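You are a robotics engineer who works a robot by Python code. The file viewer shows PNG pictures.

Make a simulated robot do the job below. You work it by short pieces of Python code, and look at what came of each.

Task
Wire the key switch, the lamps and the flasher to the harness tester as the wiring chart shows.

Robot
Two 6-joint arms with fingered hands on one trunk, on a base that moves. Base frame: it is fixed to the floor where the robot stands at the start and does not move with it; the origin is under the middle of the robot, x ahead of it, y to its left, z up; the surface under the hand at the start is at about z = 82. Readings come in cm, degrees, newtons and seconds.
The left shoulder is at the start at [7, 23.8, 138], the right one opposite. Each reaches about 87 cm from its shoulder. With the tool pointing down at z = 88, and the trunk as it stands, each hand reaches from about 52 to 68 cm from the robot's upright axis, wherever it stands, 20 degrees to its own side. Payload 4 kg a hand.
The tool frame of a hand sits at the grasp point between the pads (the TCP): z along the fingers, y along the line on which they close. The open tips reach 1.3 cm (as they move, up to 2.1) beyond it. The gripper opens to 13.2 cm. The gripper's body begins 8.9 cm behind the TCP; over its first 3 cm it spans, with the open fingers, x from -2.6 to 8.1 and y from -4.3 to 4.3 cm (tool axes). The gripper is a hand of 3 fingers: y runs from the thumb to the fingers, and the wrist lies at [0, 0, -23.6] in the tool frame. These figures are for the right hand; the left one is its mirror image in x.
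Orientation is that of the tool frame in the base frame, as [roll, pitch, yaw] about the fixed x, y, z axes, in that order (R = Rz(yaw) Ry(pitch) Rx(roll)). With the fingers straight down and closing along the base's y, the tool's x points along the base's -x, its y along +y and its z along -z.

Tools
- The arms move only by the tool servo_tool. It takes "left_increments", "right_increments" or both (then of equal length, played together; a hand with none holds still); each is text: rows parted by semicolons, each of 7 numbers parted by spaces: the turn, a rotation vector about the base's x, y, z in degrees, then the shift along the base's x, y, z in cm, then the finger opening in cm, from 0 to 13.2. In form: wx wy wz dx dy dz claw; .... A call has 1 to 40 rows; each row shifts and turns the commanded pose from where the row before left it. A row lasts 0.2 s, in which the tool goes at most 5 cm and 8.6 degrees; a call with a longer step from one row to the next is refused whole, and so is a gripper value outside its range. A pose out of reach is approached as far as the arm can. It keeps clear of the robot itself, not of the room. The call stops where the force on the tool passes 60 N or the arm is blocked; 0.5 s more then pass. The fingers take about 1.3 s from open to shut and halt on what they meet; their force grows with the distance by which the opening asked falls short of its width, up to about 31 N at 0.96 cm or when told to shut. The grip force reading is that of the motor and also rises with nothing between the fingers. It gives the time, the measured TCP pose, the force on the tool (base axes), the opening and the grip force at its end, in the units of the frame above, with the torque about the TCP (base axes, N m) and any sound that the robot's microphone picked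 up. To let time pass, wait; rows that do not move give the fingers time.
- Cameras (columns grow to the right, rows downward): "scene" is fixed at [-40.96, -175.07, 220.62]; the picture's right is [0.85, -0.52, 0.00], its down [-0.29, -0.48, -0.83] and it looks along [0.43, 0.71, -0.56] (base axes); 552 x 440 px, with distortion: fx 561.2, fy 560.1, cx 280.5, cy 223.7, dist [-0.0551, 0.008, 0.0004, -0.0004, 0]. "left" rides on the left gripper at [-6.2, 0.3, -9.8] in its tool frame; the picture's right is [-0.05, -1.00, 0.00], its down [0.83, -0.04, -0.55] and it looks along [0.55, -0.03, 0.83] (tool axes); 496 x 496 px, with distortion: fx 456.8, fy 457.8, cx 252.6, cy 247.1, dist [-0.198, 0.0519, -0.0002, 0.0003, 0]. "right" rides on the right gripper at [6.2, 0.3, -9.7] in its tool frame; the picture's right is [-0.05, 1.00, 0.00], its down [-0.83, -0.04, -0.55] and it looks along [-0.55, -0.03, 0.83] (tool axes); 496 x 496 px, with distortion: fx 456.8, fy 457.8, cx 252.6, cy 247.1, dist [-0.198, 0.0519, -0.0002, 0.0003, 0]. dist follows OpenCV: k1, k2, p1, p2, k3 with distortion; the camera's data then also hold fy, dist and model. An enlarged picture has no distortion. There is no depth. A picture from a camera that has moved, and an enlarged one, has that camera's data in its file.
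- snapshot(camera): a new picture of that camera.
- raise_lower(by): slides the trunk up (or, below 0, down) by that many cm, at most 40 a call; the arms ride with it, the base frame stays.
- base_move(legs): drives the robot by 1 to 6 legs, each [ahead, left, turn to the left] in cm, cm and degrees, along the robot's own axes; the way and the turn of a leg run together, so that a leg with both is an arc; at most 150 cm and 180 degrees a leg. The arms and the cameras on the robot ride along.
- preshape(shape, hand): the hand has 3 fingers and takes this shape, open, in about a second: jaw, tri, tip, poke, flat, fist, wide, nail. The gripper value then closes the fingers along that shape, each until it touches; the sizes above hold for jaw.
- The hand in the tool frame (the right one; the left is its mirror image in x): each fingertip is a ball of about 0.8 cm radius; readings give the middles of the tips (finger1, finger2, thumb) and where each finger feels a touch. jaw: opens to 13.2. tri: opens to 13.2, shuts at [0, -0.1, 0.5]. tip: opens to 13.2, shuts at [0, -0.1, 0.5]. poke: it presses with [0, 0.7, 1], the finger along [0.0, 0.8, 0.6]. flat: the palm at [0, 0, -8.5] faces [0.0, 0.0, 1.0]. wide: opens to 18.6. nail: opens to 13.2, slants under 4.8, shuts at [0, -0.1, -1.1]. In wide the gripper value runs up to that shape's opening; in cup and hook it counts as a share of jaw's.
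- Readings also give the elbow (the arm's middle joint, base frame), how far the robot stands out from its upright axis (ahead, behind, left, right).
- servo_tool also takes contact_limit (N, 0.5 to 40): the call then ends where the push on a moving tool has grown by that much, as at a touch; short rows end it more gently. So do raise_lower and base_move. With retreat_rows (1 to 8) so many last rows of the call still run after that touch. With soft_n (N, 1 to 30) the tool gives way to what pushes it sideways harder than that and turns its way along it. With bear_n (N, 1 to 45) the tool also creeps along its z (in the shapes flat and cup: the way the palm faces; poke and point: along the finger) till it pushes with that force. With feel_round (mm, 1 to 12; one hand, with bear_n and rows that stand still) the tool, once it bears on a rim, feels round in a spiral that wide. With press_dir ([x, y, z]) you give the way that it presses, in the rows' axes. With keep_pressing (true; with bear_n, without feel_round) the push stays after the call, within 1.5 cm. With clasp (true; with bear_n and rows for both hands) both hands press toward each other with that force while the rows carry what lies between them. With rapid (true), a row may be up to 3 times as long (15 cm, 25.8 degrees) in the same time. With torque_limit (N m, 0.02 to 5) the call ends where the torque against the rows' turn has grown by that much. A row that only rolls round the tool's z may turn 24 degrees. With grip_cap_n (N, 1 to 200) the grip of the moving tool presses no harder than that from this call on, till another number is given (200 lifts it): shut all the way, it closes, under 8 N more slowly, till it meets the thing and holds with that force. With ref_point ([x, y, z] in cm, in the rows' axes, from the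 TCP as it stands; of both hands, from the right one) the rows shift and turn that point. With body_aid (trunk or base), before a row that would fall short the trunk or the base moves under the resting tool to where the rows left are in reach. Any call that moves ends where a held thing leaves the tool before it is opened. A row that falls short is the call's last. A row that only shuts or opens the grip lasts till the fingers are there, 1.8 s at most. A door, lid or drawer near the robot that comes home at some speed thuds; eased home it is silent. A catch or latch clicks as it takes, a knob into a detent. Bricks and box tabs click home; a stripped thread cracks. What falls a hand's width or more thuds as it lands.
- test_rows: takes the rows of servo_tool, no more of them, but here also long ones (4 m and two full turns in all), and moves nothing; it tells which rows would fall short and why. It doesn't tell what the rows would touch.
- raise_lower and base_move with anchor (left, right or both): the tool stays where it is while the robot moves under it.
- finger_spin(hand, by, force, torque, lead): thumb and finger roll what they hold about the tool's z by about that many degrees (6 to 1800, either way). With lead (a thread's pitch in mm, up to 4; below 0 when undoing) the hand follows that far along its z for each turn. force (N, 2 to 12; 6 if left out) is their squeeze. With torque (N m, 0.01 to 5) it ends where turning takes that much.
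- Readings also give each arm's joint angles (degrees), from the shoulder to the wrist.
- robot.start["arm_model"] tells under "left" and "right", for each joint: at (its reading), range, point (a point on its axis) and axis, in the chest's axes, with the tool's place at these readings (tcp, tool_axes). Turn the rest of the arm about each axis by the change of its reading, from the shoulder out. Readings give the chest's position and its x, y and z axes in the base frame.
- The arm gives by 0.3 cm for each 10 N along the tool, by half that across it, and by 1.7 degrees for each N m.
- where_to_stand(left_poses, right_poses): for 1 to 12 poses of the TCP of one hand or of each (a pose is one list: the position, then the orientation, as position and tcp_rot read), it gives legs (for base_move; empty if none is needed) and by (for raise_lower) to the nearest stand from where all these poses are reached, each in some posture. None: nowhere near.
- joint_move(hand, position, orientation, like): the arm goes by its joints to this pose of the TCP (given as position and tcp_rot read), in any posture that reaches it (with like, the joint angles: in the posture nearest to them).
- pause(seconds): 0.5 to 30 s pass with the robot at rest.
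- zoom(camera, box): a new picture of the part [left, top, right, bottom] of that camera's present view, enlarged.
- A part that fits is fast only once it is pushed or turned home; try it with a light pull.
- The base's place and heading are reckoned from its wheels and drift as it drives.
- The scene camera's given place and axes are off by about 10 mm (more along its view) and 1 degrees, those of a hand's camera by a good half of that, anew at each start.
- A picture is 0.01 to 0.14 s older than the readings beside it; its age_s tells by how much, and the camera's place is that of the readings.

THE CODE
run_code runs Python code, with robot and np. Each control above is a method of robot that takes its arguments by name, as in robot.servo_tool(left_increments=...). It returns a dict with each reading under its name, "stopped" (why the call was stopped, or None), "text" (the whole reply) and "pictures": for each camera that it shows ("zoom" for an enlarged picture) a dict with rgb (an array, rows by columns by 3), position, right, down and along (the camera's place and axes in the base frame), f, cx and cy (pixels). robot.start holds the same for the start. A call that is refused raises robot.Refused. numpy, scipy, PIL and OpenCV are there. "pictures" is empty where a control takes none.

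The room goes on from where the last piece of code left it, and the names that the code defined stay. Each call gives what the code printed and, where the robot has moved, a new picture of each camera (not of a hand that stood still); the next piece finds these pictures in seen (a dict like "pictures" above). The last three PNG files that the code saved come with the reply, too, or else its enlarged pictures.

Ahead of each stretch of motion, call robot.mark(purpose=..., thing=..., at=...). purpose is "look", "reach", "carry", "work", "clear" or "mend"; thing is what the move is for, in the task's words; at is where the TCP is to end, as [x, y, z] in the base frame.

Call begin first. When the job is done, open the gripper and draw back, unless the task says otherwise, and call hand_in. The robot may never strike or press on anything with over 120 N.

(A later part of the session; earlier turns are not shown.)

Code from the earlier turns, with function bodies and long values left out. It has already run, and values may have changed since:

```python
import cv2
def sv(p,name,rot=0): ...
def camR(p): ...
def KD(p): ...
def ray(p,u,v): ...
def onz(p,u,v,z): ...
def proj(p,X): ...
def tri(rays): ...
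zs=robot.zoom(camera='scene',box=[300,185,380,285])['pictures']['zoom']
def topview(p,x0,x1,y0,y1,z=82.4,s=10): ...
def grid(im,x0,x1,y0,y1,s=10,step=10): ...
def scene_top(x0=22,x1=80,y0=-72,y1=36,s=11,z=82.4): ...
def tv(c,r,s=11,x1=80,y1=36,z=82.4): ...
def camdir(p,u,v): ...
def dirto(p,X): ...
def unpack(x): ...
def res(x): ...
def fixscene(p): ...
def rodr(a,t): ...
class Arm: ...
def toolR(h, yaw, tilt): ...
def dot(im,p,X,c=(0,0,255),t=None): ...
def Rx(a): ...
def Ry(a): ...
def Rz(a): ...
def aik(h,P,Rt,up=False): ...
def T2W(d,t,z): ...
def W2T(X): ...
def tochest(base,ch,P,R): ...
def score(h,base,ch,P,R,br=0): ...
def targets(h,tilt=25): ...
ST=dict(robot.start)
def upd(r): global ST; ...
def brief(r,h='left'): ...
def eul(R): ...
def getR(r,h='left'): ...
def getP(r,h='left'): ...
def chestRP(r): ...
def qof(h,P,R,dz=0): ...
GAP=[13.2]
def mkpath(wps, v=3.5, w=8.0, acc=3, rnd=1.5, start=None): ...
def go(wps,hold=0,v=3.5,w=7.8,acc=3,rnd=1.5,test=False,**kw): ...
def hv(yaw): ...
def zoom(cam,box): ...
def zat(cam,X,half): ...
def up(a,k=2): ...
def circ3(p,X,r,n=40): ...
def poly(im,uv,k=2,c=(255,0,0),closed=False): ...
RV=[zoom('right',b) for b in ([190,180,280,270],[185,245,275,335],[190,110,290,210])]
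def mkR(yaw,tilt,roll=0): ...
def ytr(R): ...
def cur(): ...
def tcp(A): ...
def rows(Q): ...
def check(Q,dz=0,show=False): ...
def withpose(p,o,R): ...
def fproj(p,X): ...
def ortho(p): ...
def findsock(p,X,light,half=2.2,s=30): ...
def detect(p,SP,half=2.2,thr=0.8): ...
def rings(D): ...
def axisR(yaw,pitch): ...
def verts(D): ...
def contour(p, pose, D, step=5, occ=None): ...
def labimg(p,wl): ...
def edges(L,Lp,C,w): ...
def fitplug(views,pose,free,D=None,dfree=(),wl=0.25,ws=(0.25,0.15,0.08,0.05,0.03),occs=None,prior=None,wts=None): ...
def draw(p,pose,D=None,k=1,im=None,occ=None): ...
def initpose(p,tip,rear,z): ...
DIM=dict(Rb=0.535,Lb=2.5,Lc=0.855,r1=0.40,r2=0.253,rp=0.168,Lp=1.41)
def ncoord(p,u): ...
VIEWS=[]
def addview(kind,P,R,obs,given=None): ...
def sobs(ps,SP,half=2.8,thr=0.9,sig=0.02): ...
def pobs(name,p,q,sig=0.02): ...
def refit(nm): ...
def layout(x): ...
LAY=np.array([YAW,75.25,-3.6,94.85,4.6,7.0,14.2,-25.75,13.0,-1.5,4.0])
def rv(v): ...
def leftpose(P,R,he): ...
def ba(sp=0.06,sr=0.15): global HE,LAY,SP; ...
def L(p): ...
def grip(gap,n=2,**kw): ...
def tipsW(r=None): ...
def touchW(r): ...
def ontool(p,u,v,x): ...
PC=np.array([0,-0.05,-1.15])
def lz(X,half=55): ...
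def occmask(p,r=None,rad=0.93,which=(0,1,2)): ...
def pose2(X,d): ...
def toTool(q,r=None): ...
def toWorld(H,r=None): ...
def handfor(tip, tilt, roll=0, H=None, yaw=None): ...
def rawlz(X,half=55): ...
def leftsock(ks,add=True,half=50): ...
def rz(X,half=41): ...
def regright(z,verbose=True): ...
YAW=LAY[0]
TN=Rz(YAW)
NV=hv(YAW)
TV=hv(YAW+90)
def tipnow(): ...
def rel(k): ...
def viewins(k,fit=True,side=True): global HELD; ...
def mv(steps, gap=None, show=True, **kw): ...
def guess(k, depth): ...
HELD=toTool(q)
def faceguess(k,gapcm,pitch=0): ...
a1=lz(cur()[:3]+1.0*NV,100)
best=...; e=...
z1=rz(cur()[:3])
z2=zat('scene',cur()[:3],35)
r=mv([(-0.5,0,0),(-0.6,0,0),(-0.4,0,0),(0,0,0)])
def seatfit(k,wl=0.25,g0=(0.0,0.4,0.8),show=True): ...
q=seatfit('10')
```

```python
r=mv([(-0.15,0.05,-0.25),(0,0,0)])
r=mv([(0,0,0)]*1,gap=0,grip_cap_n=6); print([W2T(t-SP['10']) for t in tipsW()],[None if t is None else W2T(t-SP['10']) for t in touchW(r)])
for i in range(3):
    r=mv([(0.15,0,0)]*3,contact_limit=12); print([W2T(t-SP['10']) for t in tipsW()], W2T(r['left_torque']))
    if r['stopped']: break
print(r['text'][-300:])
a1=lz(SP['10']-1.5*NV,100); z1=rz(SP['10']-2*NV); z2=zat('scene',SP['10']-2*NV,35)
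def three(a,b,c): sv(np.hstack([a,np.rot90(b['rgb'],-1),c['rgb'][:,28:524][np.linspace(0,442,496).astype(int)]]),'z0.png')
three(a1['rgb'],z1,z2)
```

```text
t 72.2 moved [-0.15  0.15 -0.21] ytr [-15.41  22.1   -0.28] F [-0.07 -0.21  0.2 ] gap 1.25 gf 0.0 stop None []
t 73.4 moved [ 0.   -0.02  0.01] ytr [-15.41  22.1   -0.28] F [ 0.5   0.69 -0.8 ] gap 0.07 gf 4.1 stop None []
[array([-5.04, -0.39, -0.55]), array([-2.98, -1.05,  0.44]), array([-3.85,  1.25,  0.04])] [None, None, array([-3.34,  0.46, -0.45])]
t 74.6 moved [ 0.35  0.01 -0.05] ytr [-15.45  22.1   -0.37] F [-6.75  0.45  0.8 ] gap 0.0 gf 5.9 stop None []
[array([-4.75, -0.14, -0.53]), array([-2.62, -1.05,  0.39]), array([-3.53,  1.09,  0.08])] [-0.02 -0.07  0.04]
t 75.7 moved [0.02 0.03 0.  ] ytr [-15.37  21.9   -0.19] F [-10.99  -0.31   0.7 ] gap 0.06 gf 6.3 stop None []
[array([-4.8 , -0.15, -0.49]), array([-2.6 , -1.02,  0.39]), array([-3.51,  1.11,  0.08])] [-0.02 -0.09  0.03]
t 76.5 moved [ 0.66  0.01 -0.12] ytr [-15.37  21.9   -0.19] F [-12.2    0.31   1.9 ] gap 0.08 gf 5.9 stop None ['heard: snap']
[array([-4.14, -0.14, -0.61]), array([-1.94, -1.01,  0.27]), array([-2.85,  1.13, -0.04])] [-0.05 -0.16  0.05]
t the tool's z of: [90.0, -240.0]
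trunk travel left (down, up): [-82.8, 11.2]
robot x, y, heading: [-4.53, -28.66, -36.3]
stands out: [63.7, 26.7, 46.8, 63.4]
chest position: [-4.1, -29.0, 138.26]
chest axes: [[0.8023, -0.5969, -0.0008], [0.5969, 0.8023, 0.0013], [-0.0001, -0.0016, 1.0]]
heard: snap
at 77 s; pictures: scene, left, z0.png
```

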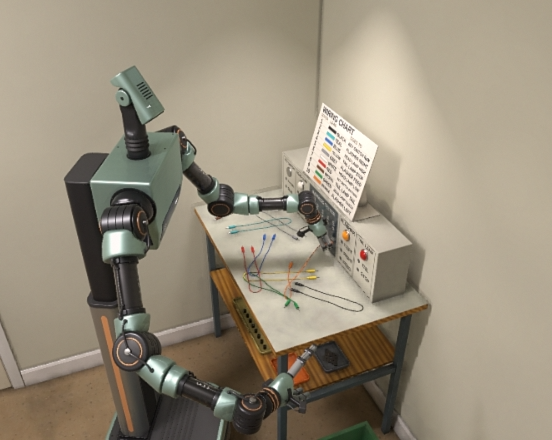

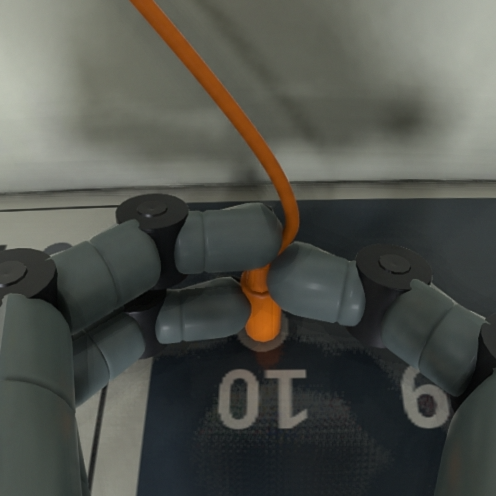

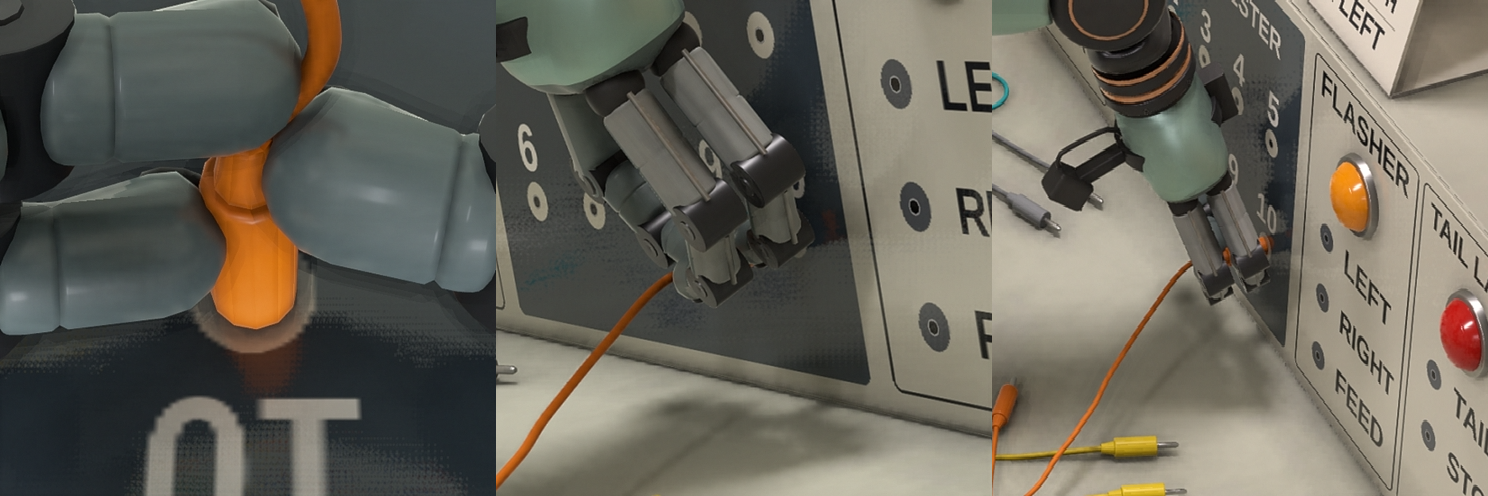

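```python
def onpanel(p,u,v,off=0):
    o,d=ray(p,u,v); return o+d*((LAY[1]-off)-o@NV)/(d@NV)
SCP=VIEWS[3]['pose']
def fixscene(p): 
    q=withpose(p,*SCP); return q
zz=withpose(RV[2],*VIEWS[2]['pose'])
print('tail bezel',[W2T(onpanel(zz,*u)) for u in [(55,117),(119,163),(60,215)]],W2T(SP['TAIL']))
zz2=fixscene(zs)
print('bezel in scene',[W2T(onpanel(zz2,u/2,v/2)) for u,v in [(607,393),(638,455),(618,500),(765,565),(798,630),(778,675)]],W2T(SP['LEFT']))
print('panel top',W2T(onpanel(zz2,888/2,602/2)),'chart corner',W2T(onpanel(zz2,657/2,324/2,-1.5)))
im=up(zz2['rgb'])
for k in ('LEFT','TAIL'):
    c=SP[k]+T2W(0,-3.4,4.4)
    poly(im,circ3(zz2,c-0.6*NV,1.7))
sv(im[330:720,500:900],'z0.png')
```

```text
tail bezel [array([ 75.79, -47.37,  98.26]), array([ 75.79, -44.9 ,  96.19]), array([ 75.79, -42.78,  98.21])] [ 75.79 -41.73  93.59]
bezel in scene [array([ 75.79, -31.35, 100.92]), array([ 75.79, -34.23,  99.61]), array([ 75.79, -32.97,  96.44]), array([ 75.79, -44.46, 100.93]), array([ 75.79, -47.28,  99.64]), array([ 75.79, -46.24,  96.63])] [ 75.79 -28.73  93.59]
panel top [ 75.79 -53.03 105.06] chart corner [ 77.29 -32.37 104.66]
at 77 s; pictures: z0.png
```

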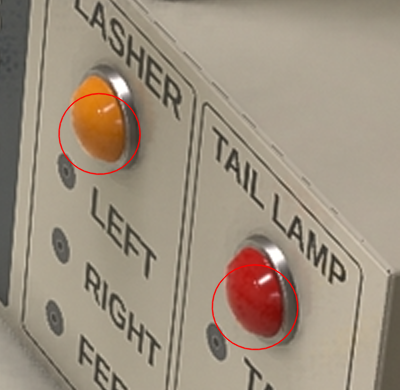

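```python
DONE={'10':'orange'}
def handspheres(gap):
    yt=gap/2+0.85; S=[]
    for x,sg in ((-1.2,1),(1.2,1),(0,-1)):
        ch=[np.array(v) for v in ([x,sg*yt,-1.13,0.8],[x,sg*(yt+2.0),-1.75,1.08],[x,sg*(yt*0.8+4.0),-4.6,1.15],[x,sg*3.0,-8,1.1])]
        for a,b in zip(ch[:-1],ch[1:]):
            for u in np.linspace(0,1,5)[:-1]: S.append(a+(b-a)*u)
        S.append(ch[-1])
    S+=[[0,y,-10.5,2.8] for y in (-1.6,0,1.6)]+[[0,0,-13,3.2],[0,0,-17,3.6],[0,0,-20,3.6],[0,0,-23.6,4.8],[-6.9,0.3,-10.6,1.7]]+[[3.0,y,z,1.05] for y in(-.8,.8) for z in(-9.5,-11)]
    return np.array(S,float)
def clearance(A,gap,skip=None,tips=True):
    S=handspheres(gap); R=mkR(*A[3:6]); X=(S[:,:3]@R.T+tcp(A))@TN; r=S[:,3]; out={}
    D=LAY[1]; pd=np.where(X[:,2]<105,D-X[:,0],np.minimum(np.hypot(np.maximum(D-X[:,0],0),X[:,2]-105),D+1.5+0.25*(X[:,2]-105)-X[:,0]))-r
    out['panel']=pd.min()
    lamp=[]
    for k in ('LEFT','TAIL','HIGH','BATTERY'):
        c=W2T(SP[k])+[0,-3.4,5.0]; rad=np.hypot(X[:,1]-c[1],X[:,2]-c[2])
        lamp.append(min((np.linalg.norm(X-(c-[0.3,0,0]),axis=1)-1.8-r).min(),(np.hypot(np.maximum(rad-2.3,0),np.maximum(D-0.6-X[:,0],0))-r).min()))
    out['lamp']=min(lamp); pl=[9]
    for k in DONE:
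        if k==skip: continue
        for s,rr in ((0.5,.55),(1.25,.55),(2.0,.55),(3.0,.35),(3.8,.15)): pl.append((np.linalg.norm(X-(W2T(SP[k])-[s,0,0]),axis=1)-rr-r).min())
    out['plug']=min(pl)
    return out
def choose(k,verbose=True):
    H=(np.array([1.75,-0.2,-0.95]),np.array([0.994,-0.11,0])); res=[]
    for tilt in (13,15,17,19):
        for roll in (0,-6,6,-12,12,-18,18,-24,24):
            A=handfor(SP[k]+0.2*NV,tilt,roll,H); c1=clearance(A,0.7,k)
            B=np.r_[SP[k]-2.4*NV+[0,0,0.2],A[3],24,roll]; c2=clearance(B,1.25,k)
            C=np.r_[SP[k]-2.8*NV,A[3],24,roll]; c3=clearance(C,0.5,k)
            m={n:min(c1[n],c2[n],c3[n]) for n in c1}; sc_=min(min(m.values()),0.45)-0.004*abs(roll)-0.012*(tilt-13)
            res.append((sc_,tilt,roll,{n:round(float(v),2) for n,v in m.items()}))
    res.sort(key=lambda a:-a[0])
    if verbose: print(k,res[0][1:])
    return res[0][1],res[0][2]
for k in ('FEED','9','5','EARTH','LOW','HIGH','RIGHT'): choose(k)
def top(x0=30,x1=80,y0=-66,y1=28,s=12):
    out=None
    for box in [[190,185,290,265],[250,185,350,265],[210,240,310,320],[270,240,370,320],[240,285,340,365],[300,270,400,350]]:
        t=topview(fixscene(robot.zoom(camera='scene',box=box)['pictures']['zoom']),x0,x1,y0,y1,82.5,s)
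        m=cv2.erode((t.sum(2)>0).astype(np.uint8),np.ones((5,5)))>0
        if out is None: out=np.zeros_like(t)
        out[m]=t[m]
    return grid(out,x0,x1,y0,y1,s)
def tp(c,r,s=12,x1=80,y1=28): return np.array([x1-r/s,y1-c/s,82.54])
sv(top(),'z0.png')
```

```text
FEED (13, 0, {'panel': 0.67, 'lamp': 1.45, 'plug': 0.81})
9 (15, -18, {'panel': 0.51, 'lamp': 9.71, 'plug': 0.64})
5 (13, 0, {'panel': 0.67, 'lamp': 3.14, 'plug': 5.25})
EARTH (13, 0, {'panel': 0.67, 'lamp': 1.45, 'plug': 9.0})
LOW (13, -6, {'panel': 0.62, 'lamp': 0.68, 'plug': 9.0})
HIGH (13, 12, {'panel': 0.6, 'lamp': 0.47, 'plug': 9.0})
RIGHT (13, -6, {'panel': 0.62, 'lamp': 0.68, 'plug': 2.42})
at 77 s; pictures: z0.png
```

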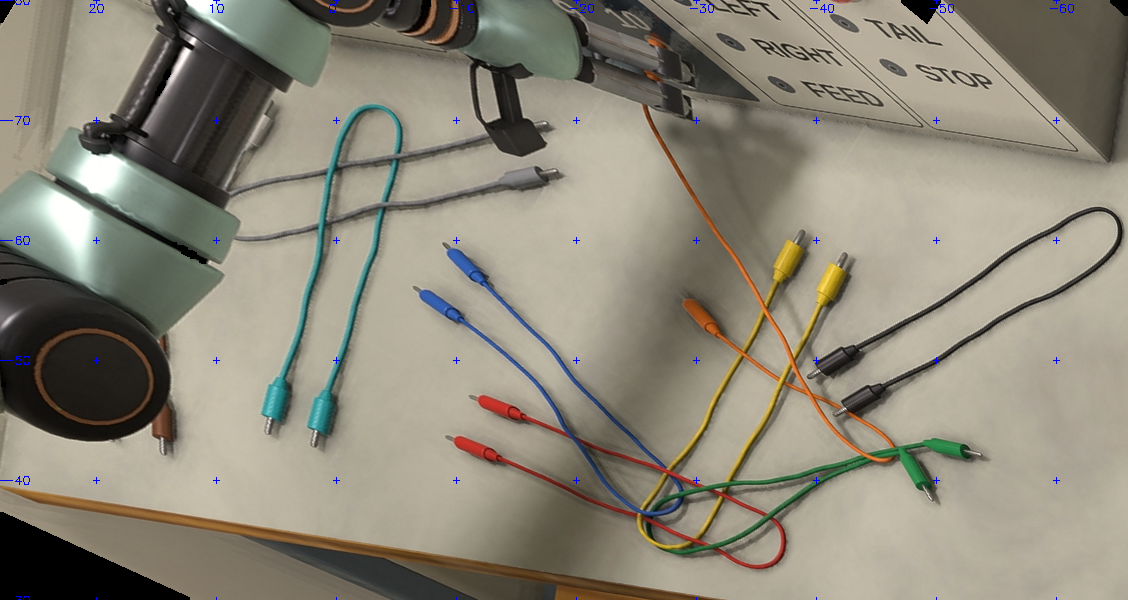

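```python
CMD=[None]
def sync(): CMD[0]=cur()
def run(wps,hold=0,v=3.0,w=7.5,acc=3,rnd=2.5,test=False,force=False,minclear=0.25,skip=None,**kw):
    Q=mkpath(wps,v,w,acc,rnd,start=CMD[0]); Q=np.r_[Q,np.repeat(Q[-1:],hold,0)]; rs=rows(Q)
    cl=[clearance(A,A[6],skip) for A in Q[1:]]; m={n:round(float(min(c[n] for c in cl)),2) for n in cl[0]}; mg=check(Q[1:])
    bad=mg[0]<0.5 or min(m.values())<minclear
    if test or bad: print('rows',len(rs),'margin',mg,m)
    if test or (bad and not force):
        if not test: raise RuntimeError('path not clear')
        return Q
    for i in range(0,len(rs),40):
        r=upd(robot.servo_tool(left_increments=';'.join(rs[i:i+40]),**kw))
        if r['stopped']: break
    GAP[0]=Q[-1,6]; err=cur()-Q[-1,:6]; CMD[0]=cur() if (r['stopped'] or np.abs(err[:3]).max()>0.45) else Q[-1,:6].copy()
    print('t',r['clock'],len(rs),'rows err',err,'F',r['left_force'],'gap',r['left_finger_gap'],'stop',r['stopped'] and r['stopped'][:90],heard(r)); return r
def heard(r): return [l for l in r['text'].split('\n') if l.startswith('heard')]
ZG=82.85; ZP=82.54; BACK=1.9
def lookpose(face,yaw,h=3.6): return np.r_[face[:2]-(BACK+0.3)*hv(yaw)[:2],ZG+h,yaw,0,0,1.6]
def leave():
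    # waypoints off a seated plug: open, slide up and back
    c=CMD[0]; zt_=mkR(*c[3:6])[:,2]
    return [np.r_[c[:3]-0.25*NV,c[3:6],1.3],np.r_[c[:3]-1.6*zt_-0.8*NV,c[3:6],1.4],np.r_[c[:3]-4*zt_-3*NV,c[3],c[4]-4,c[5]*0.7,1.6]]
def fitlying(face,yaw,wl=0.25,ws=(0.6,0.4,0.25,0.15,0.08,0.05,0.03),zfree=False):
    global A1
    A1=lz(np.r_[face[:2],ZP]-1.2*hv(yaw),85); oc=occmask(A1); best=None
    for dx,dy in ((0,0),(0.5,0),(-0.5,0),(0,0.5),(0,-0.5)):
        q0=np.r_[np.r_[face[:2],ZP]+dx*hv(yaw)+dy*hv(yaw+90),yaw,0]
        try:
            q,_,e=fitplug([A1],q0,[0,1,3],occs=[oc],ws=ws,wl=wl); sc_=edgescore(A1,q,oc,wl)
        except Exception as ex: continue
        if best is None or sc_>best[0]: best=(sc_,q)
    q=best[1]
    q2,_,e=fitplug([A1],q,[0,1,2,3,4],occs=[oc],ws=(0.08,0.05,0.03),wl=wl)
    print('lying',q,'score',round(best[0],2),'free fit',q2,round(edgescore(A1,q2,oc,wl),2))
    if zfree: q=q2
    sv(draw(A1,q,occ=oc),'z0.png'); sync(); return q
def edgescore(p,q,oc,wl):
    ppc=p['f']/np.linalg.norm(q[:3]-p['position']); C=contour(p,q,DIM,3,oc); d,wt=edges(labimg(p,wl),labimg(p,1)[...,0],C,max(3,int(0.08*ppc)))
    return float(np.mean(np.minimum(wt*2,1)*(np.abs(d)<=max(1.5,0.025*ppc))))
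def fromtop(tip,rear):
    a=tp(*tip); b=tp(*rear); y=np.degrees(np.arctan2(*(a-b)[[1,0]])); y=y+360 if y<-125 else y
    return (a+b)/2+0.97*hv(y),y
face,yaw=fromtop((562,173),(502,183)); print(face,yaw,W2T(face))
sync(); LP=lookpose(face,yaw)
Q=run(leave()+[np.r_[LP[:2]-[2,3],92,yaw+15,0,0,1.6],LP],test=True,skip='10'); print(check(Q[-1:]),check(Q[-1:],-5))
```

```text
[ 65.33 -17.29  82.54] -80.53767779197445 [67.22 -6.91 82.54]
rows 15 margin (20.5, (10, array([  15.,   36.,   78.,   35.,  -94., -125.]))) {'panel': 1.57, 'lamp': 6.09, 'plug': 9.0}
(22.6, (0, array([  18.,   35.,   63.,   34.,  -85., -149.]))) (23.5, (0, array([  16.,   39.,   72.,   38.,  -91., -145.])))
at 77 s; pictures: none, as the robot has not moved
```

```python
robot.mark(purpose='reach',thing='grey lead, first plug',at=list(tcp(np.r_[LP[:2],ZG,LP[3:6]]).round(1)))
r=run(leave()+[np.r_[LP[:2]-[2,3],92,yaw+15,0,0,1.6],LP],skip='10',hold=1)
q=fitlying(face,yaw,wl=1.0)
def sideview(X,half=41): return np.rot90(rz(X,half)['rgb'],-1)
sv(np.hstack([draw(A1,q,occ=occmask(A1)),sideview(SP['10']-2*NV)]),'z0.png')
```

```text
t 79.9 16 rows err [ 0.5  -0.21  0.05  0.04  0.2  -0.2 ] F [0.6, 0.5, 0.2] gap 1.49 stop None []
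lying [ 65.56 -17.38  82.54 -77.59   0.  ] score 0.84 free fit [ 65.52 -17.26  82.72 -77.77  -2.19] 0.87
at 80 s; pictures: scene, left, z0.png
```

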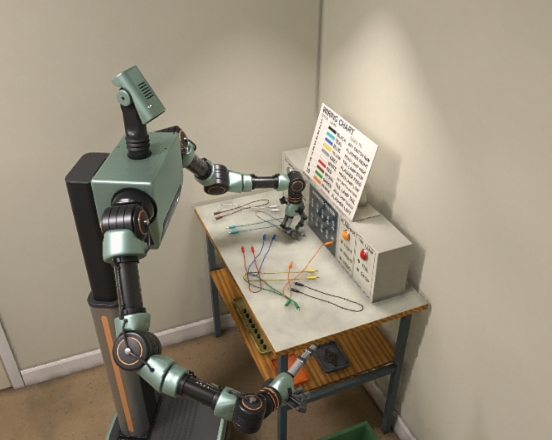

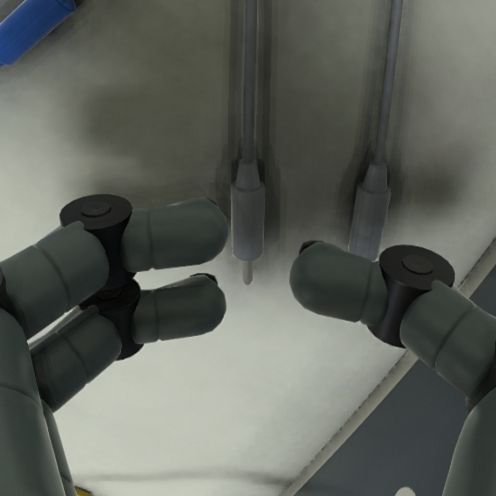

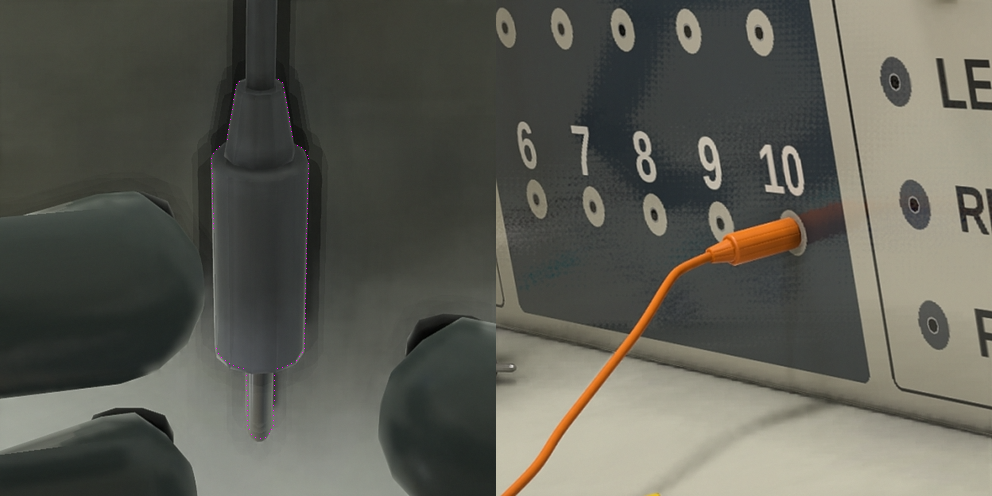

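```python
HN=(np.array([1.76,-0.2,-0.93]),np.array([0.994,-0.105,0]))
def heldprior(H): 
    w=toWorld(H); return lambda q:np.r_[(q[:3]-w[:3])/0.5,((q[3]-w[3]+180)%360-180)/8,(q[4]-w[4])/6]
def fitheld(wl,H=None,ws=(0.3,0.2,0.12,0.07,0.04,0.03)):
    global HELD,A1,QH
    H=H or HN; w=toWorld(H); A1=lz(w[:3]-0.5*axisR(*w[3:5])[:,0],100); oc=occmask(A1); best=None
    for dx in (0,-0.3,0.3):
        q0=w.copy(); q0[:3]+=dx*axisR(*w[3:5])[:,0]
        try: q,_,e=fitplug([A1],q0,[0,1,2,3,4],occs=[oc],ws=ws,wl=wl,prior=heldprior(H)); s=edgescore(A1,q,oc,wl)
        except Exception as ex: continue
        if best is None or s>best[0]+0.01: best=(s,q)
    QH=best[1]; HELD=toTool(QH); print('held',HELD[0],'yaw/pitch in hand',np.degrees(np.arcsin(-HELD[1][1:])),'score',round(best[0],2)); return draw(A1,QH,occ=oc),best[0]
def pick(q,sweep=0.0,wl=0.25,back=None,gap=1.6,fwd=0.0):
    y=q[3]+(360 if q[3]<-125 else 0); g=q[:2]-(back or BACK)*hv(y)[:2]; lat=hv(y+90)[:2]
    if sweep:
        g0=g+0.15*np.sign(sweep)*lat; g1=g+sweep*lat+fwd*hv(y)[:2]
        w=[np.r_[g0,84.7,y,0,0,gap],np.r_[g0,83.42,y,0,0,gap],np.r_[g1,83.3,y,0,0,gap],np.r_[g1,82.95,y,0,0,gap]]
    else: w=[np.r_[g,84.7,y,0,0,gap],np.r_[g,82.98,y,0,0,gap]]
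    run(w,v=0.75,acc=2,rnd=0.4,minclear=0.1)
    r=upd(robot.servo_tool(left_increments=';'.join([f'0 0 0 0 0 0 {gap}']*2),bear_n=3))
    print('down: tips z',tipsW()[:,2],'touch',r.get('left_touch'),'F',r['left_force'])
    if tipsW()[:,2].mean()>83.03: sync(); return None
    return shut(wl)
def shut(wl):
    r=upd(robot.servo_tool(left_increments=';'.join([f'0 0 0 0 0 0 0']*2),bear_n=3,grip_cap_n=5)); GAP[0]=0; sync()
    print('shut: gap',r['left_finger_gap'],'gf',r['left_gripper_force'],r['left_fingertips'])
    im,s=fitheld(wl); sv(im,'z0.png'); return 0.55<r['left_finger_gap']<1.0 and s>0.5
ok=pick(q,-1.15,wl=1.0); print(ok)
```

```text
t 82.1 9 rows err [-0.    0.24  0.18 -0.31 -0.2  -0.2 ] F [0.4, -0.4, -0.2] gap 1.49 stop None []
down: tips z [82.75 82.73 82.81] touch [None, [1.22, 1.59, -0.36], None] F [0.5, 1.0, 0.9]
shut: gap 0.69 gf 5.4 [[-1.2, 0.95, -1.18], [1.2, 1.09, -1.05], [0.02, -1.13, -1.29]]
held [ 1.79 -0.15 -1.05] yaw/pitch in hand [3.87 0.11] score 0.9
True
at 84 s; pictures: scene, left, z0.png
```

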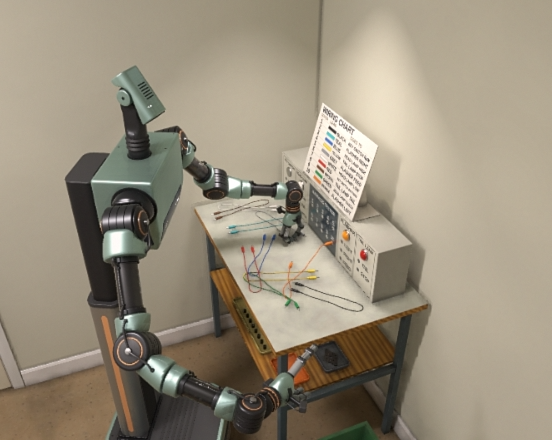

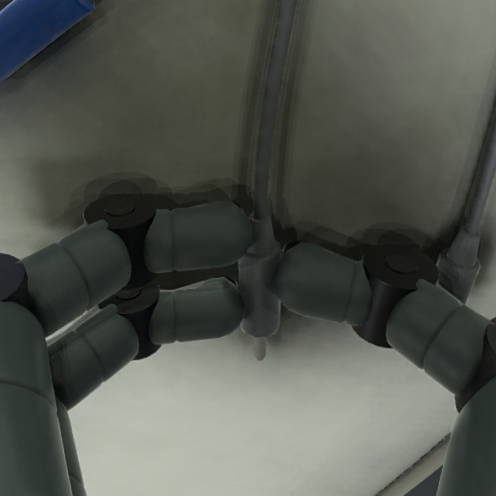

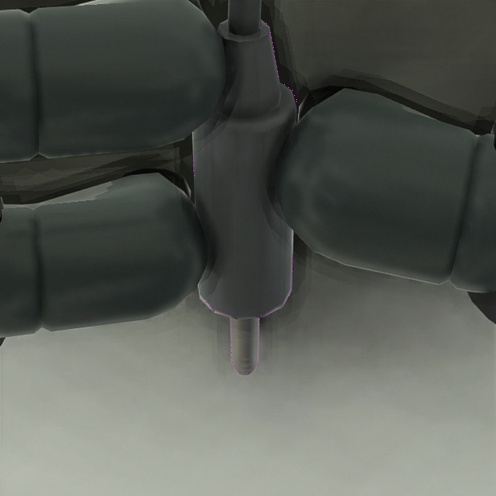

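```python
INS={}
def prepose(k,tilt,roll,stand=1.0): return handfor(SP[k]-stand*NV+[0,0,0.25*stand],tilt,roll)
def carry(k,via,thing,tr=None,v=2.6,test=False,**kw):
    tilt,roll=tr or choose(k); INS.update(k=k,tilt=tilt,roll=roll); A=prepose(k,tilt,roll); c=CMD[0]
    w=[np.r_[c[:2],c[2]+3.0,c[3:],0]]
    for p in via:   # (d,t,z,share of the turn)
        w.append(np.r_[T2W(*p[:3]),c[3:]+(A[3:]-c[3:])*p[3],0])
    w+=[np.r_[A[:3]-2.5*NV+[0,0,1.2],A[3:],0],np.r_[A,0]]
    if not test: robot.mark(purpose='carry',thing=thing,at=list(tcp(A).round(1)))
    return run(w,v=v,acc=4,hold=1,test=test,**kw)
def aim(wl):
    global SOCKNOW
    k=INS['k']; sync(); im,s=fitheld(wl,HELD)
    z=L(rawlz(SP[k],60)); uu,sc_=findsock(z,SP[k],k.isdigit(),1.7)
    if sc_>0.6:
        o,d=ray(z,*uu); SOCKNOW=o+d*((SP[k]-o)@NV)/(d@NV)
    else: SOCKNOW=SP[k].copy()
    print('socket',k,round(sc_,2),'off model',W2T(SOCKNOW-SP[k]),'tip rel',W2T(tipnow()-SOCKNOW),'plug yaw/pitch',round(QH[3]-YAW,1),round(QH[4],1),'gap',ST['left_finger_gap'])
    b=lz((tipnow()+SOCKNOW)/2,50); im2=draw(b,QH,occ=occmask(b))
    for rr in (0.78,0.22): poly(im2,fproj(b,np.array([SOCKNOW+rr*(np.cos(t)*TV+np.sin(t)*np.array([0,0,1])) for t in np.linspace(0,6.3,30)])),1,(0,255,0))
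    sv(np.hstack([im,im2]),'z0.png'); return sc_>0.8 and s>0.5
r=carry('FEED',[(63,-14,89.5,0.45),(63,-27,89.5,0.9)],'grey plug to FLASHER FEED')
print(aim(1.0))
```

```text
FEED (13, 0, {'panel': 0.67, 'lamp': 1.45, 'plug': 0.81})
t 87.9 19 rows err [-0.04 -0.1  -0.34  0.29  0.3   0.29] F [0.1, -0.4, 0.0] gap 0.7 stop None []
held [ 1.82 -0.18 -0.98] yaw/pitch in hand [ 4.38 -0.6 ] score 0.88
socket FEED 0.9 off model [-0.   -0.11 -0.05] tip rel [-0.97  0.05 -0.1 ] plug yaw/pitch 0.7 12.7 gap 0.7
True
at 90 s; pictures: scene, left, z0.png
```

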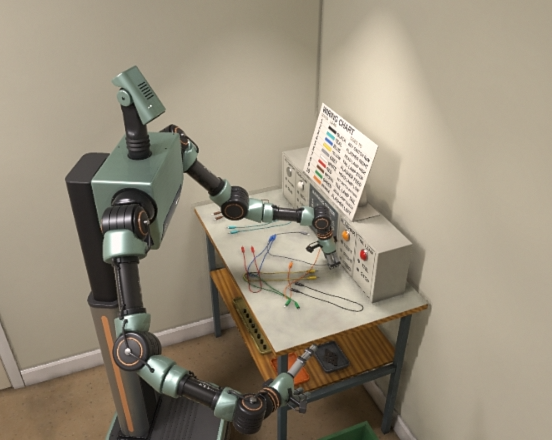

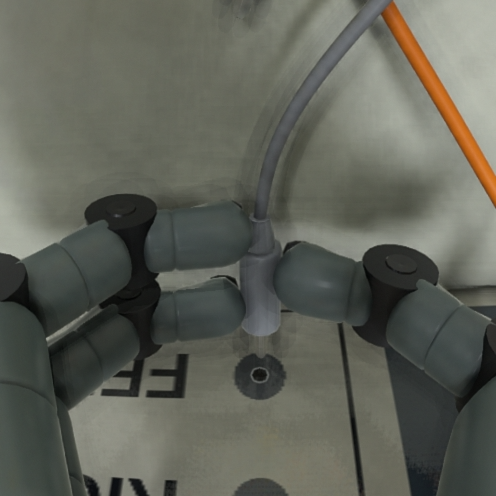

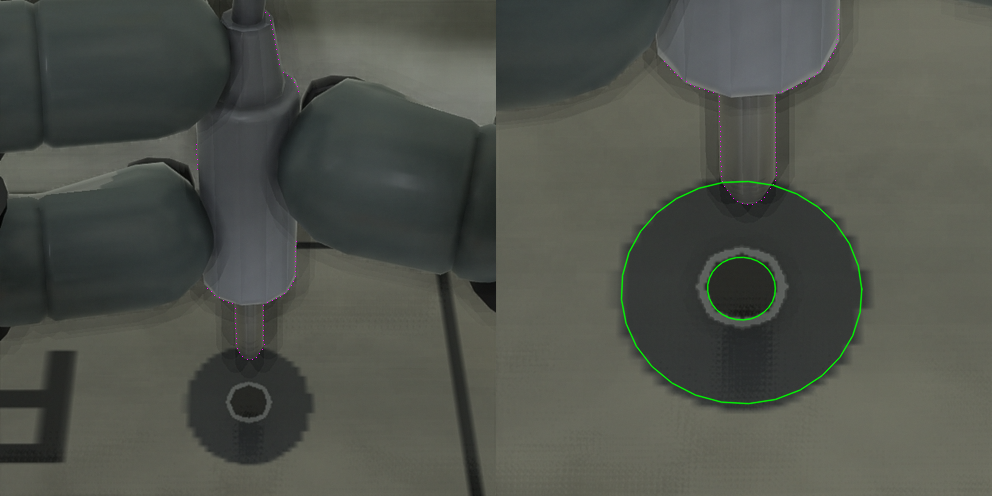

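```python
def enter(thing,tilt2=24,push=4.5):
    k=INS['k']; robot.mark(purpose='work',thing=thing,at=list((SP[k]-2.4*NV-[0,0,1]).round(1)))
    e=-W2T(tipnow()-SOCKNOW); a=e+[-0.3,0,0.1]
    r=mv([a*0.5,a*0.5,(0.2,0,-0.04),(0.15,0,-0.03),(0.12,0,0)],contact_limit=3.5)
    rise=3.15*np.sin(np.radians(QH[4]))*np.array([0,0,1.]); side=3.15*np.sin(np.radians(QH[3]-YAW))*np.array([0,1.,0])
    dt=tilt2-INS['tilt']; s=np.r_[(rise+side)/5,dt/5]
    r=mv([s]*5+[(0,0,0)]*2,bear_n=push,press_dir=list(NV),grip_cap_n=6)
    INS['thumb']=W2T(tipsW()[2]-SOCKNOW); print('thumb rel',INS['thumb'],'f2',W2T(tipsW()[1]-SOCKNOW)); return r
def insfit(wl,g0=(0.8,1.1),save=True):
    k=INS['k']; a1=lz(SOCKNOW-1.5*NV,100); oc=occmask(a1,rad=0.95); best=None
    pri=lambda q:np.r_[W2T(q[:3]+axisR(*q[3:5])[:,0]*(-(q[:3]-SOCKNOW)@NV)-SOCKNOW)[1:]/0.15,(q[3]-YAW)/4,q[4]/5]
    D=dict(DIM); 
    for gp in g0:
        D['Lp']=max(gp+0.15,0.3)
        try: q,_,e=fitplug([a1],np.r_[SOCKNOW-gp*NV,YAW,0],[0,1,2,3,4],D=D,occs=[oc],ws=(0.25,0.15,0.08,0.05,0.03),prior=pri,wl=wl); s=edgescore(a1,q,oc,wl)
        except Exception as ex: continue
        if best is None or s>best[0]: best=(s,q)
    s,q=best; print('face rel',W2T(q[:3]-SOCKNOW),'yaw/pitch',round(q[3]-YAW,1),round(q[4],1),'score',round(s,2))
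    im=draw(a1,q,occ=oc)
    if save: sv(im,'z0.png')
    return q,s,im
r=enter('grey plug into FLASHER FEED'); q,s,im=insfit(1.0)
```

```text
t 91.5 moved [ 1.1  -0.08  0.2 ] ytr [-12.63  13.3    0.29] F [ 0.39 -0.55 -0.9 ] gap 0.69 gf 5.0 stop None []
t 93.3 moved [0.19 0.15 0.77] ytr [-12.5   23.8    0.46] F [-4.09  0.87  0.1 ] gap 0.55 gf 5.7 stop None []
thumb rel [-2.73  1.27  0.42] f2 [-1.77 -0.98  0.69]
face rel [-1.2   0.08  0.01] yaw/pitch -1.0 1.3 score 0.79
at 93 s; pictures: scene, left, z0.png
```

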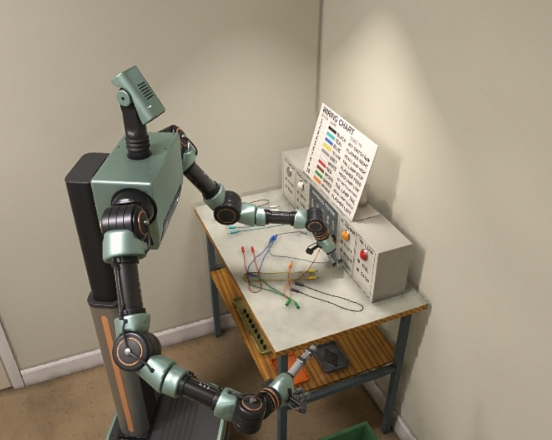

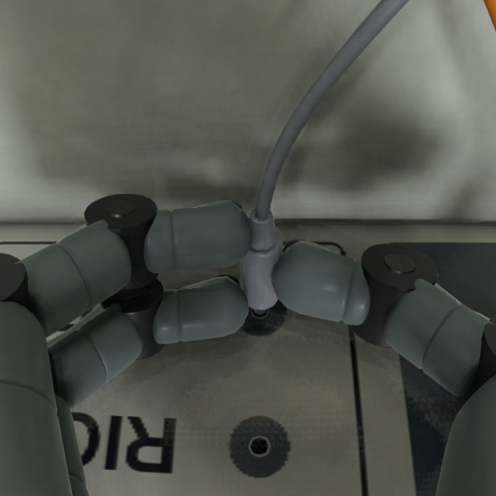

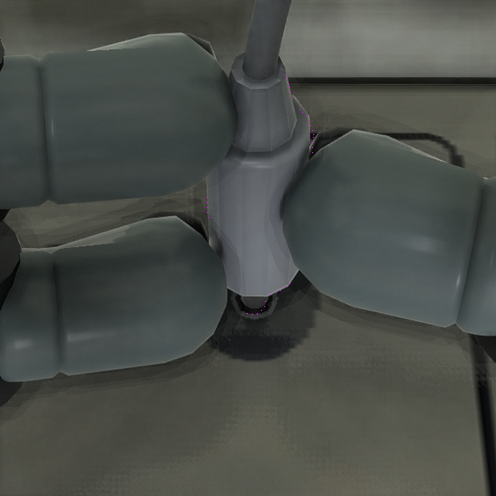

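```python
r=mv([(0,0,0)],grip_cap_n=18)
r=mv([(0.2,0,0)]*8+[(0,0,0)],contact_limit=13)
print('thumb rel',W2T(tipsW()[2]-SOCKNOW),'f2',W2T(tipsW()[1]-SOCKNOW),r.get('left_touch'),heard(r))
q,s,im=insfit(1.0,(0.1,0.4,0.8))
```

```text
t 94.0 moved [0.01 0.03 0.  ] ytr [-12.5   23.8    0.46] F [-3.57  2.07 -0.4 ] gap 0.42 gf 18.2 stop None []
t 96.0 moved [ 0.49 -0.1   0.08] ytr [-12.26  23.8    0.55] F [-3.82  1.12  2.2 ] gap 0.37 gf 18.0 stop stopped in row 8 (left hand): the force on the tool changed by as much as was asked; the commanded pose now lies on the row's line, as far along as the tool got []
thumb rel [-2.24  1.21  0.5 ] f2 [-1.27 -1.04  0.77] [[-0.92, 0.39, -0.91], [0.76, 0.4, -0.45], [0.43, -0.58, -0.39]] []
face rel [-0.75  0.04 -0.  ] yaw/pitch -1.7 2.7 score 0.78
at 96 s; pictures: scene, left, z0.png
```

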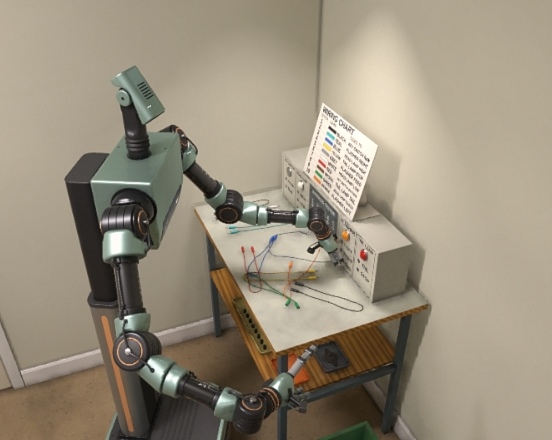

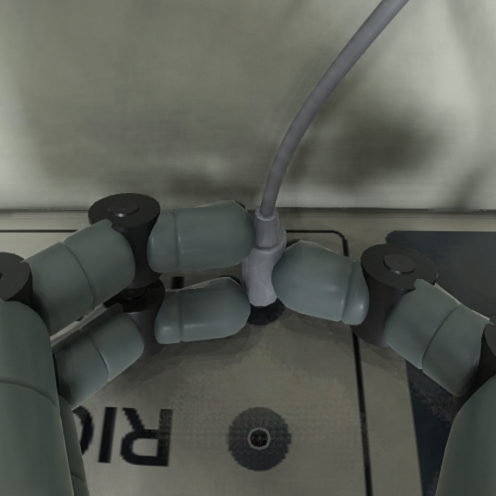

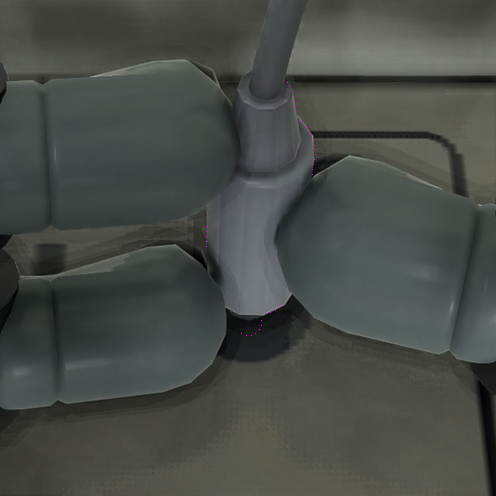

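```python
r=mv([(0.3,0,0)]*3+[(0.2,0,0)]*3,contact_limit=22)
print('thumb rel',W2T(tipsW()[2]-SOCKNOW),'f2',W2T(tipsW()[1]-SOCKNOW),r.get('left_touch'),heard(r),W2T(r['left_torque']))
q,s,im=insfit(1.0,(0.1,0.4,0.8))
```

```text
t 97.5 moved [ 0.66  0.01 -0.06] ytr [-12.5   23.9    0.46] F [-22.73   2.29   7.2 ] gap 0.53 gf 18.5 stop None []
thumb rel [-1.71  1.31  0.43] f2 [-0.74 -0.98  0.88] [[-1.17, 0.4, -1.1], [1.07, 0.36, -0.55], [0.36, -0.74, -0.47]] [] [ 0.02 -0.15  0.13]
face rel [-0.7   0.09 -0.01] yaw/pitch -2.6 3.2 score 0.86
at 98 s; pictures: scene, right, left, z0.png
```

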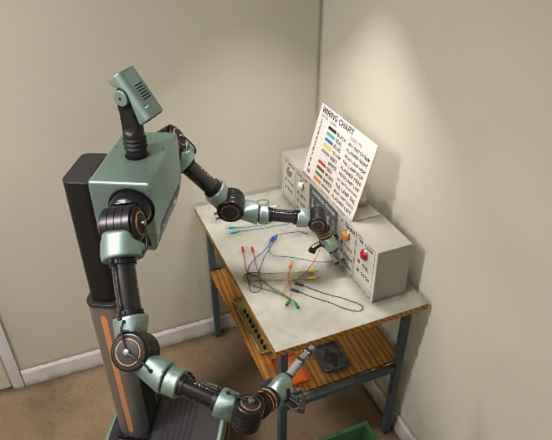

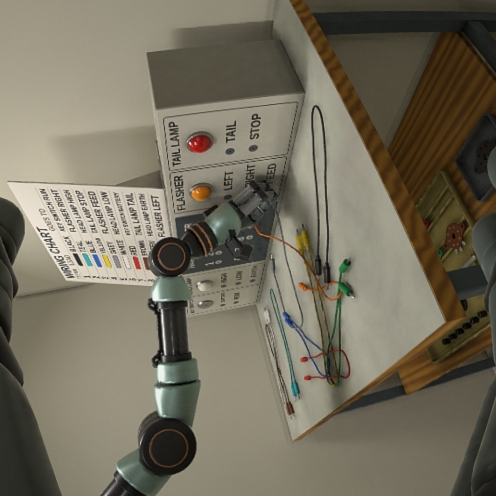

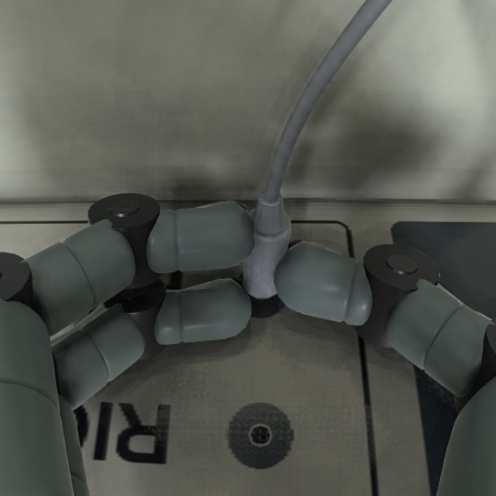

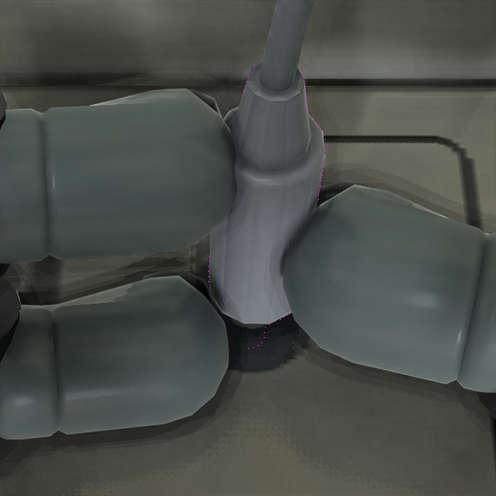

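```python
def regrip_pose(q,behind=2.95):
    # move so that the thumb stands behind the shoulder, level with the plug's axis
    c=cur(); ax=axisR(*q[3:5])[:,0]; tgt=q[:3]-behind*ax
    R=mkR(*c[3:6]); pin=c[:3]+R@(np.array([0,-0.15,-1.2])-PC)
    return W2T(tgt-pin)
r=mv([(-0.45,0,0.1),(-0.35,0,0.05)]); 
d=regrip_pose(q); print(d)
r=mv([(0,0,0)],gap=1.3,grip_cap_n=6)
r=mv([d*0.3,d*0.4,d*0.3,(0,0,0)])
q,s,im=insfit(1.0,(0.5,0.8)); print('todo',regrip_pose(q),'thumb rel',W2T(tipsW()[2]-SOCKNOW))
```

```text
t 98.2 moved [-0.02 -0.    0.04] ytr [-12.5   24.1    0.46] F [-9.64  0.81  1.4 ] gap 0.45 gf 17.8 stop None []
[-1.88  0.09 -0.58]
t 100.6 moved [0.07 0.05 0.1 ] ytr [-12.46  24.     0.55] F [-0.91  0.67 -0.2 ] gap 1.19 gf 0.1 stop None []
t 101.6 moved [-1.63 -0.06 -0.64] ytr [-12.46  24.     0.55] F [-0.26  0.36 -0.8 ] gap 1.34 gf 0.0 stop None []
face rel [-0.65 -0.05 -0.01] yaw/pitch -1.3 0.2 score 0.82
todo [-0.28 -0.1   0.11] thumb rel [-3.2   1.51 -0.16]
at 102 s; pictures: scene, right, left, z0.png
```

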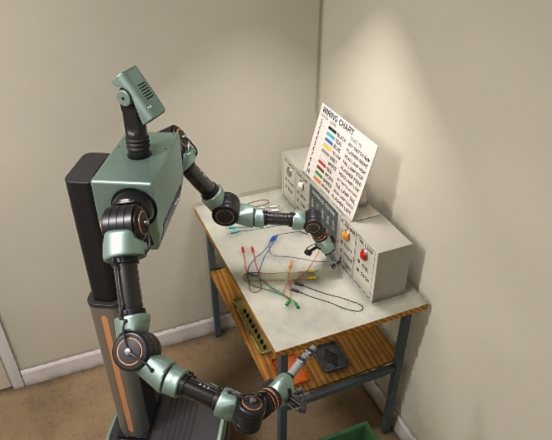

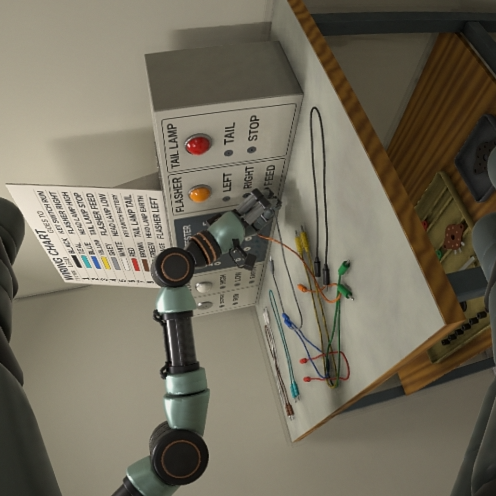

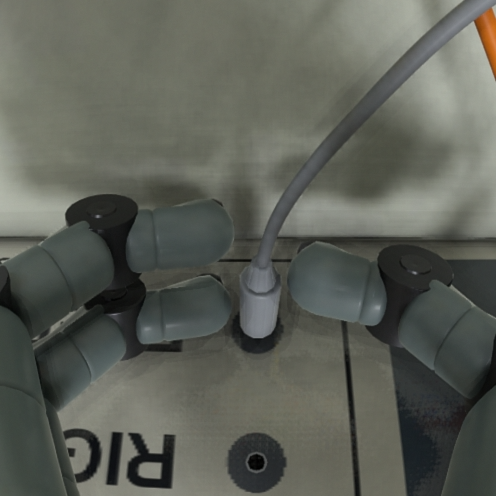

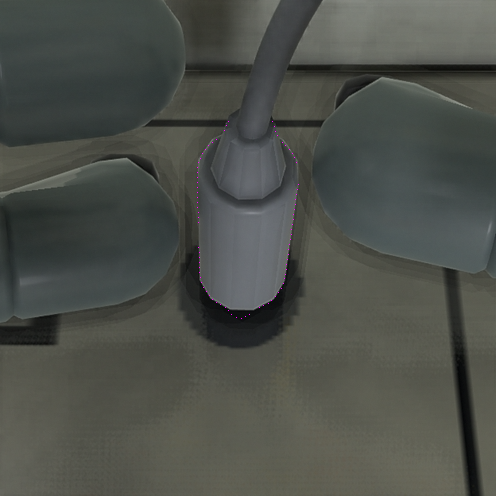

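```python
def pushhome(face,d=(0,0,0)):
    d=np.array(d,float)
    if np.linalg.norm(d)>0.12: mv([d,(0,0,0)],show=False)
    r=mv([(0,0,0)],gap=0,grip_cap_n=6,show=False); t0=W2T(tipsW()[2]-SOCKNOW)
    n=int(np.ceil((face+0.75)/0.2)); r=mv([((face+0.75)/n,0,0)]*n,contact_limit=24); h=heard(r)
    print('thumb rel',t0,'->',W2T(tipsW()[2]-SOCKNOW),h,W2T(r['left_torque']))
    return any('snap' in x for x in h)
ok=pushhome(0.65,regrip_pose(q)); print(ok)
sv(lz(SOCKNOW-1.5*NV,100)['rgb'],'z0.png')
```

```text
t 104.9 moved [ 0.54  0.14 -0.15] ytr [-12.72  23.8    0.18] F [-11.42   1.14   2.4 ] gap 0.34 gf 5.9 stop None ['heard: snap']
thumb rel [-3.39  1.2   0.13] -> [-2.92  1.31  0.01] ['heard: snap'] [ 0.   -0.14  0.02]
True
at 105 s; pictures: scene, left, z0.png
```

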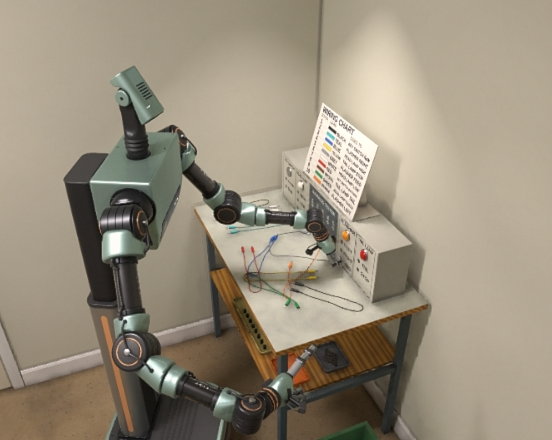

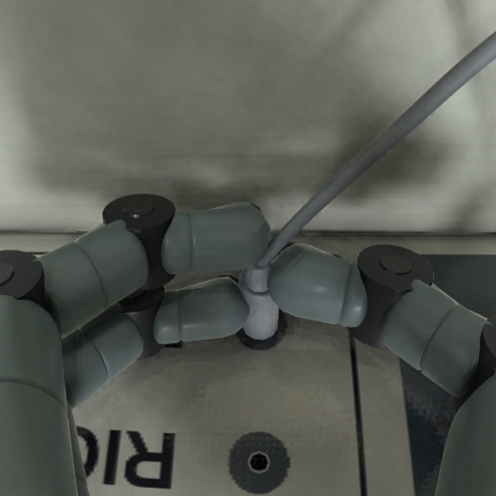

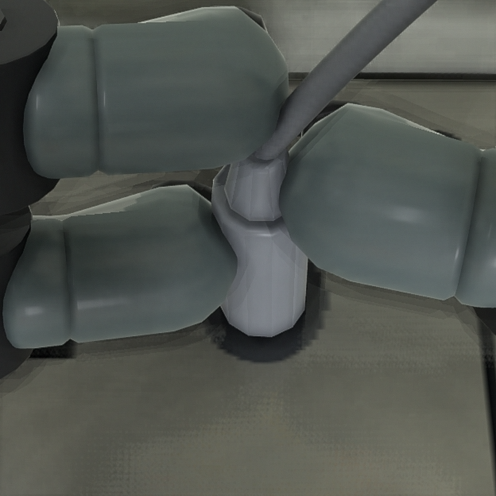

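```python
DONE['FEED']='grey'
sv(top(),'z0.png')
```

```text
at 105 s; pictures: z0.png
```

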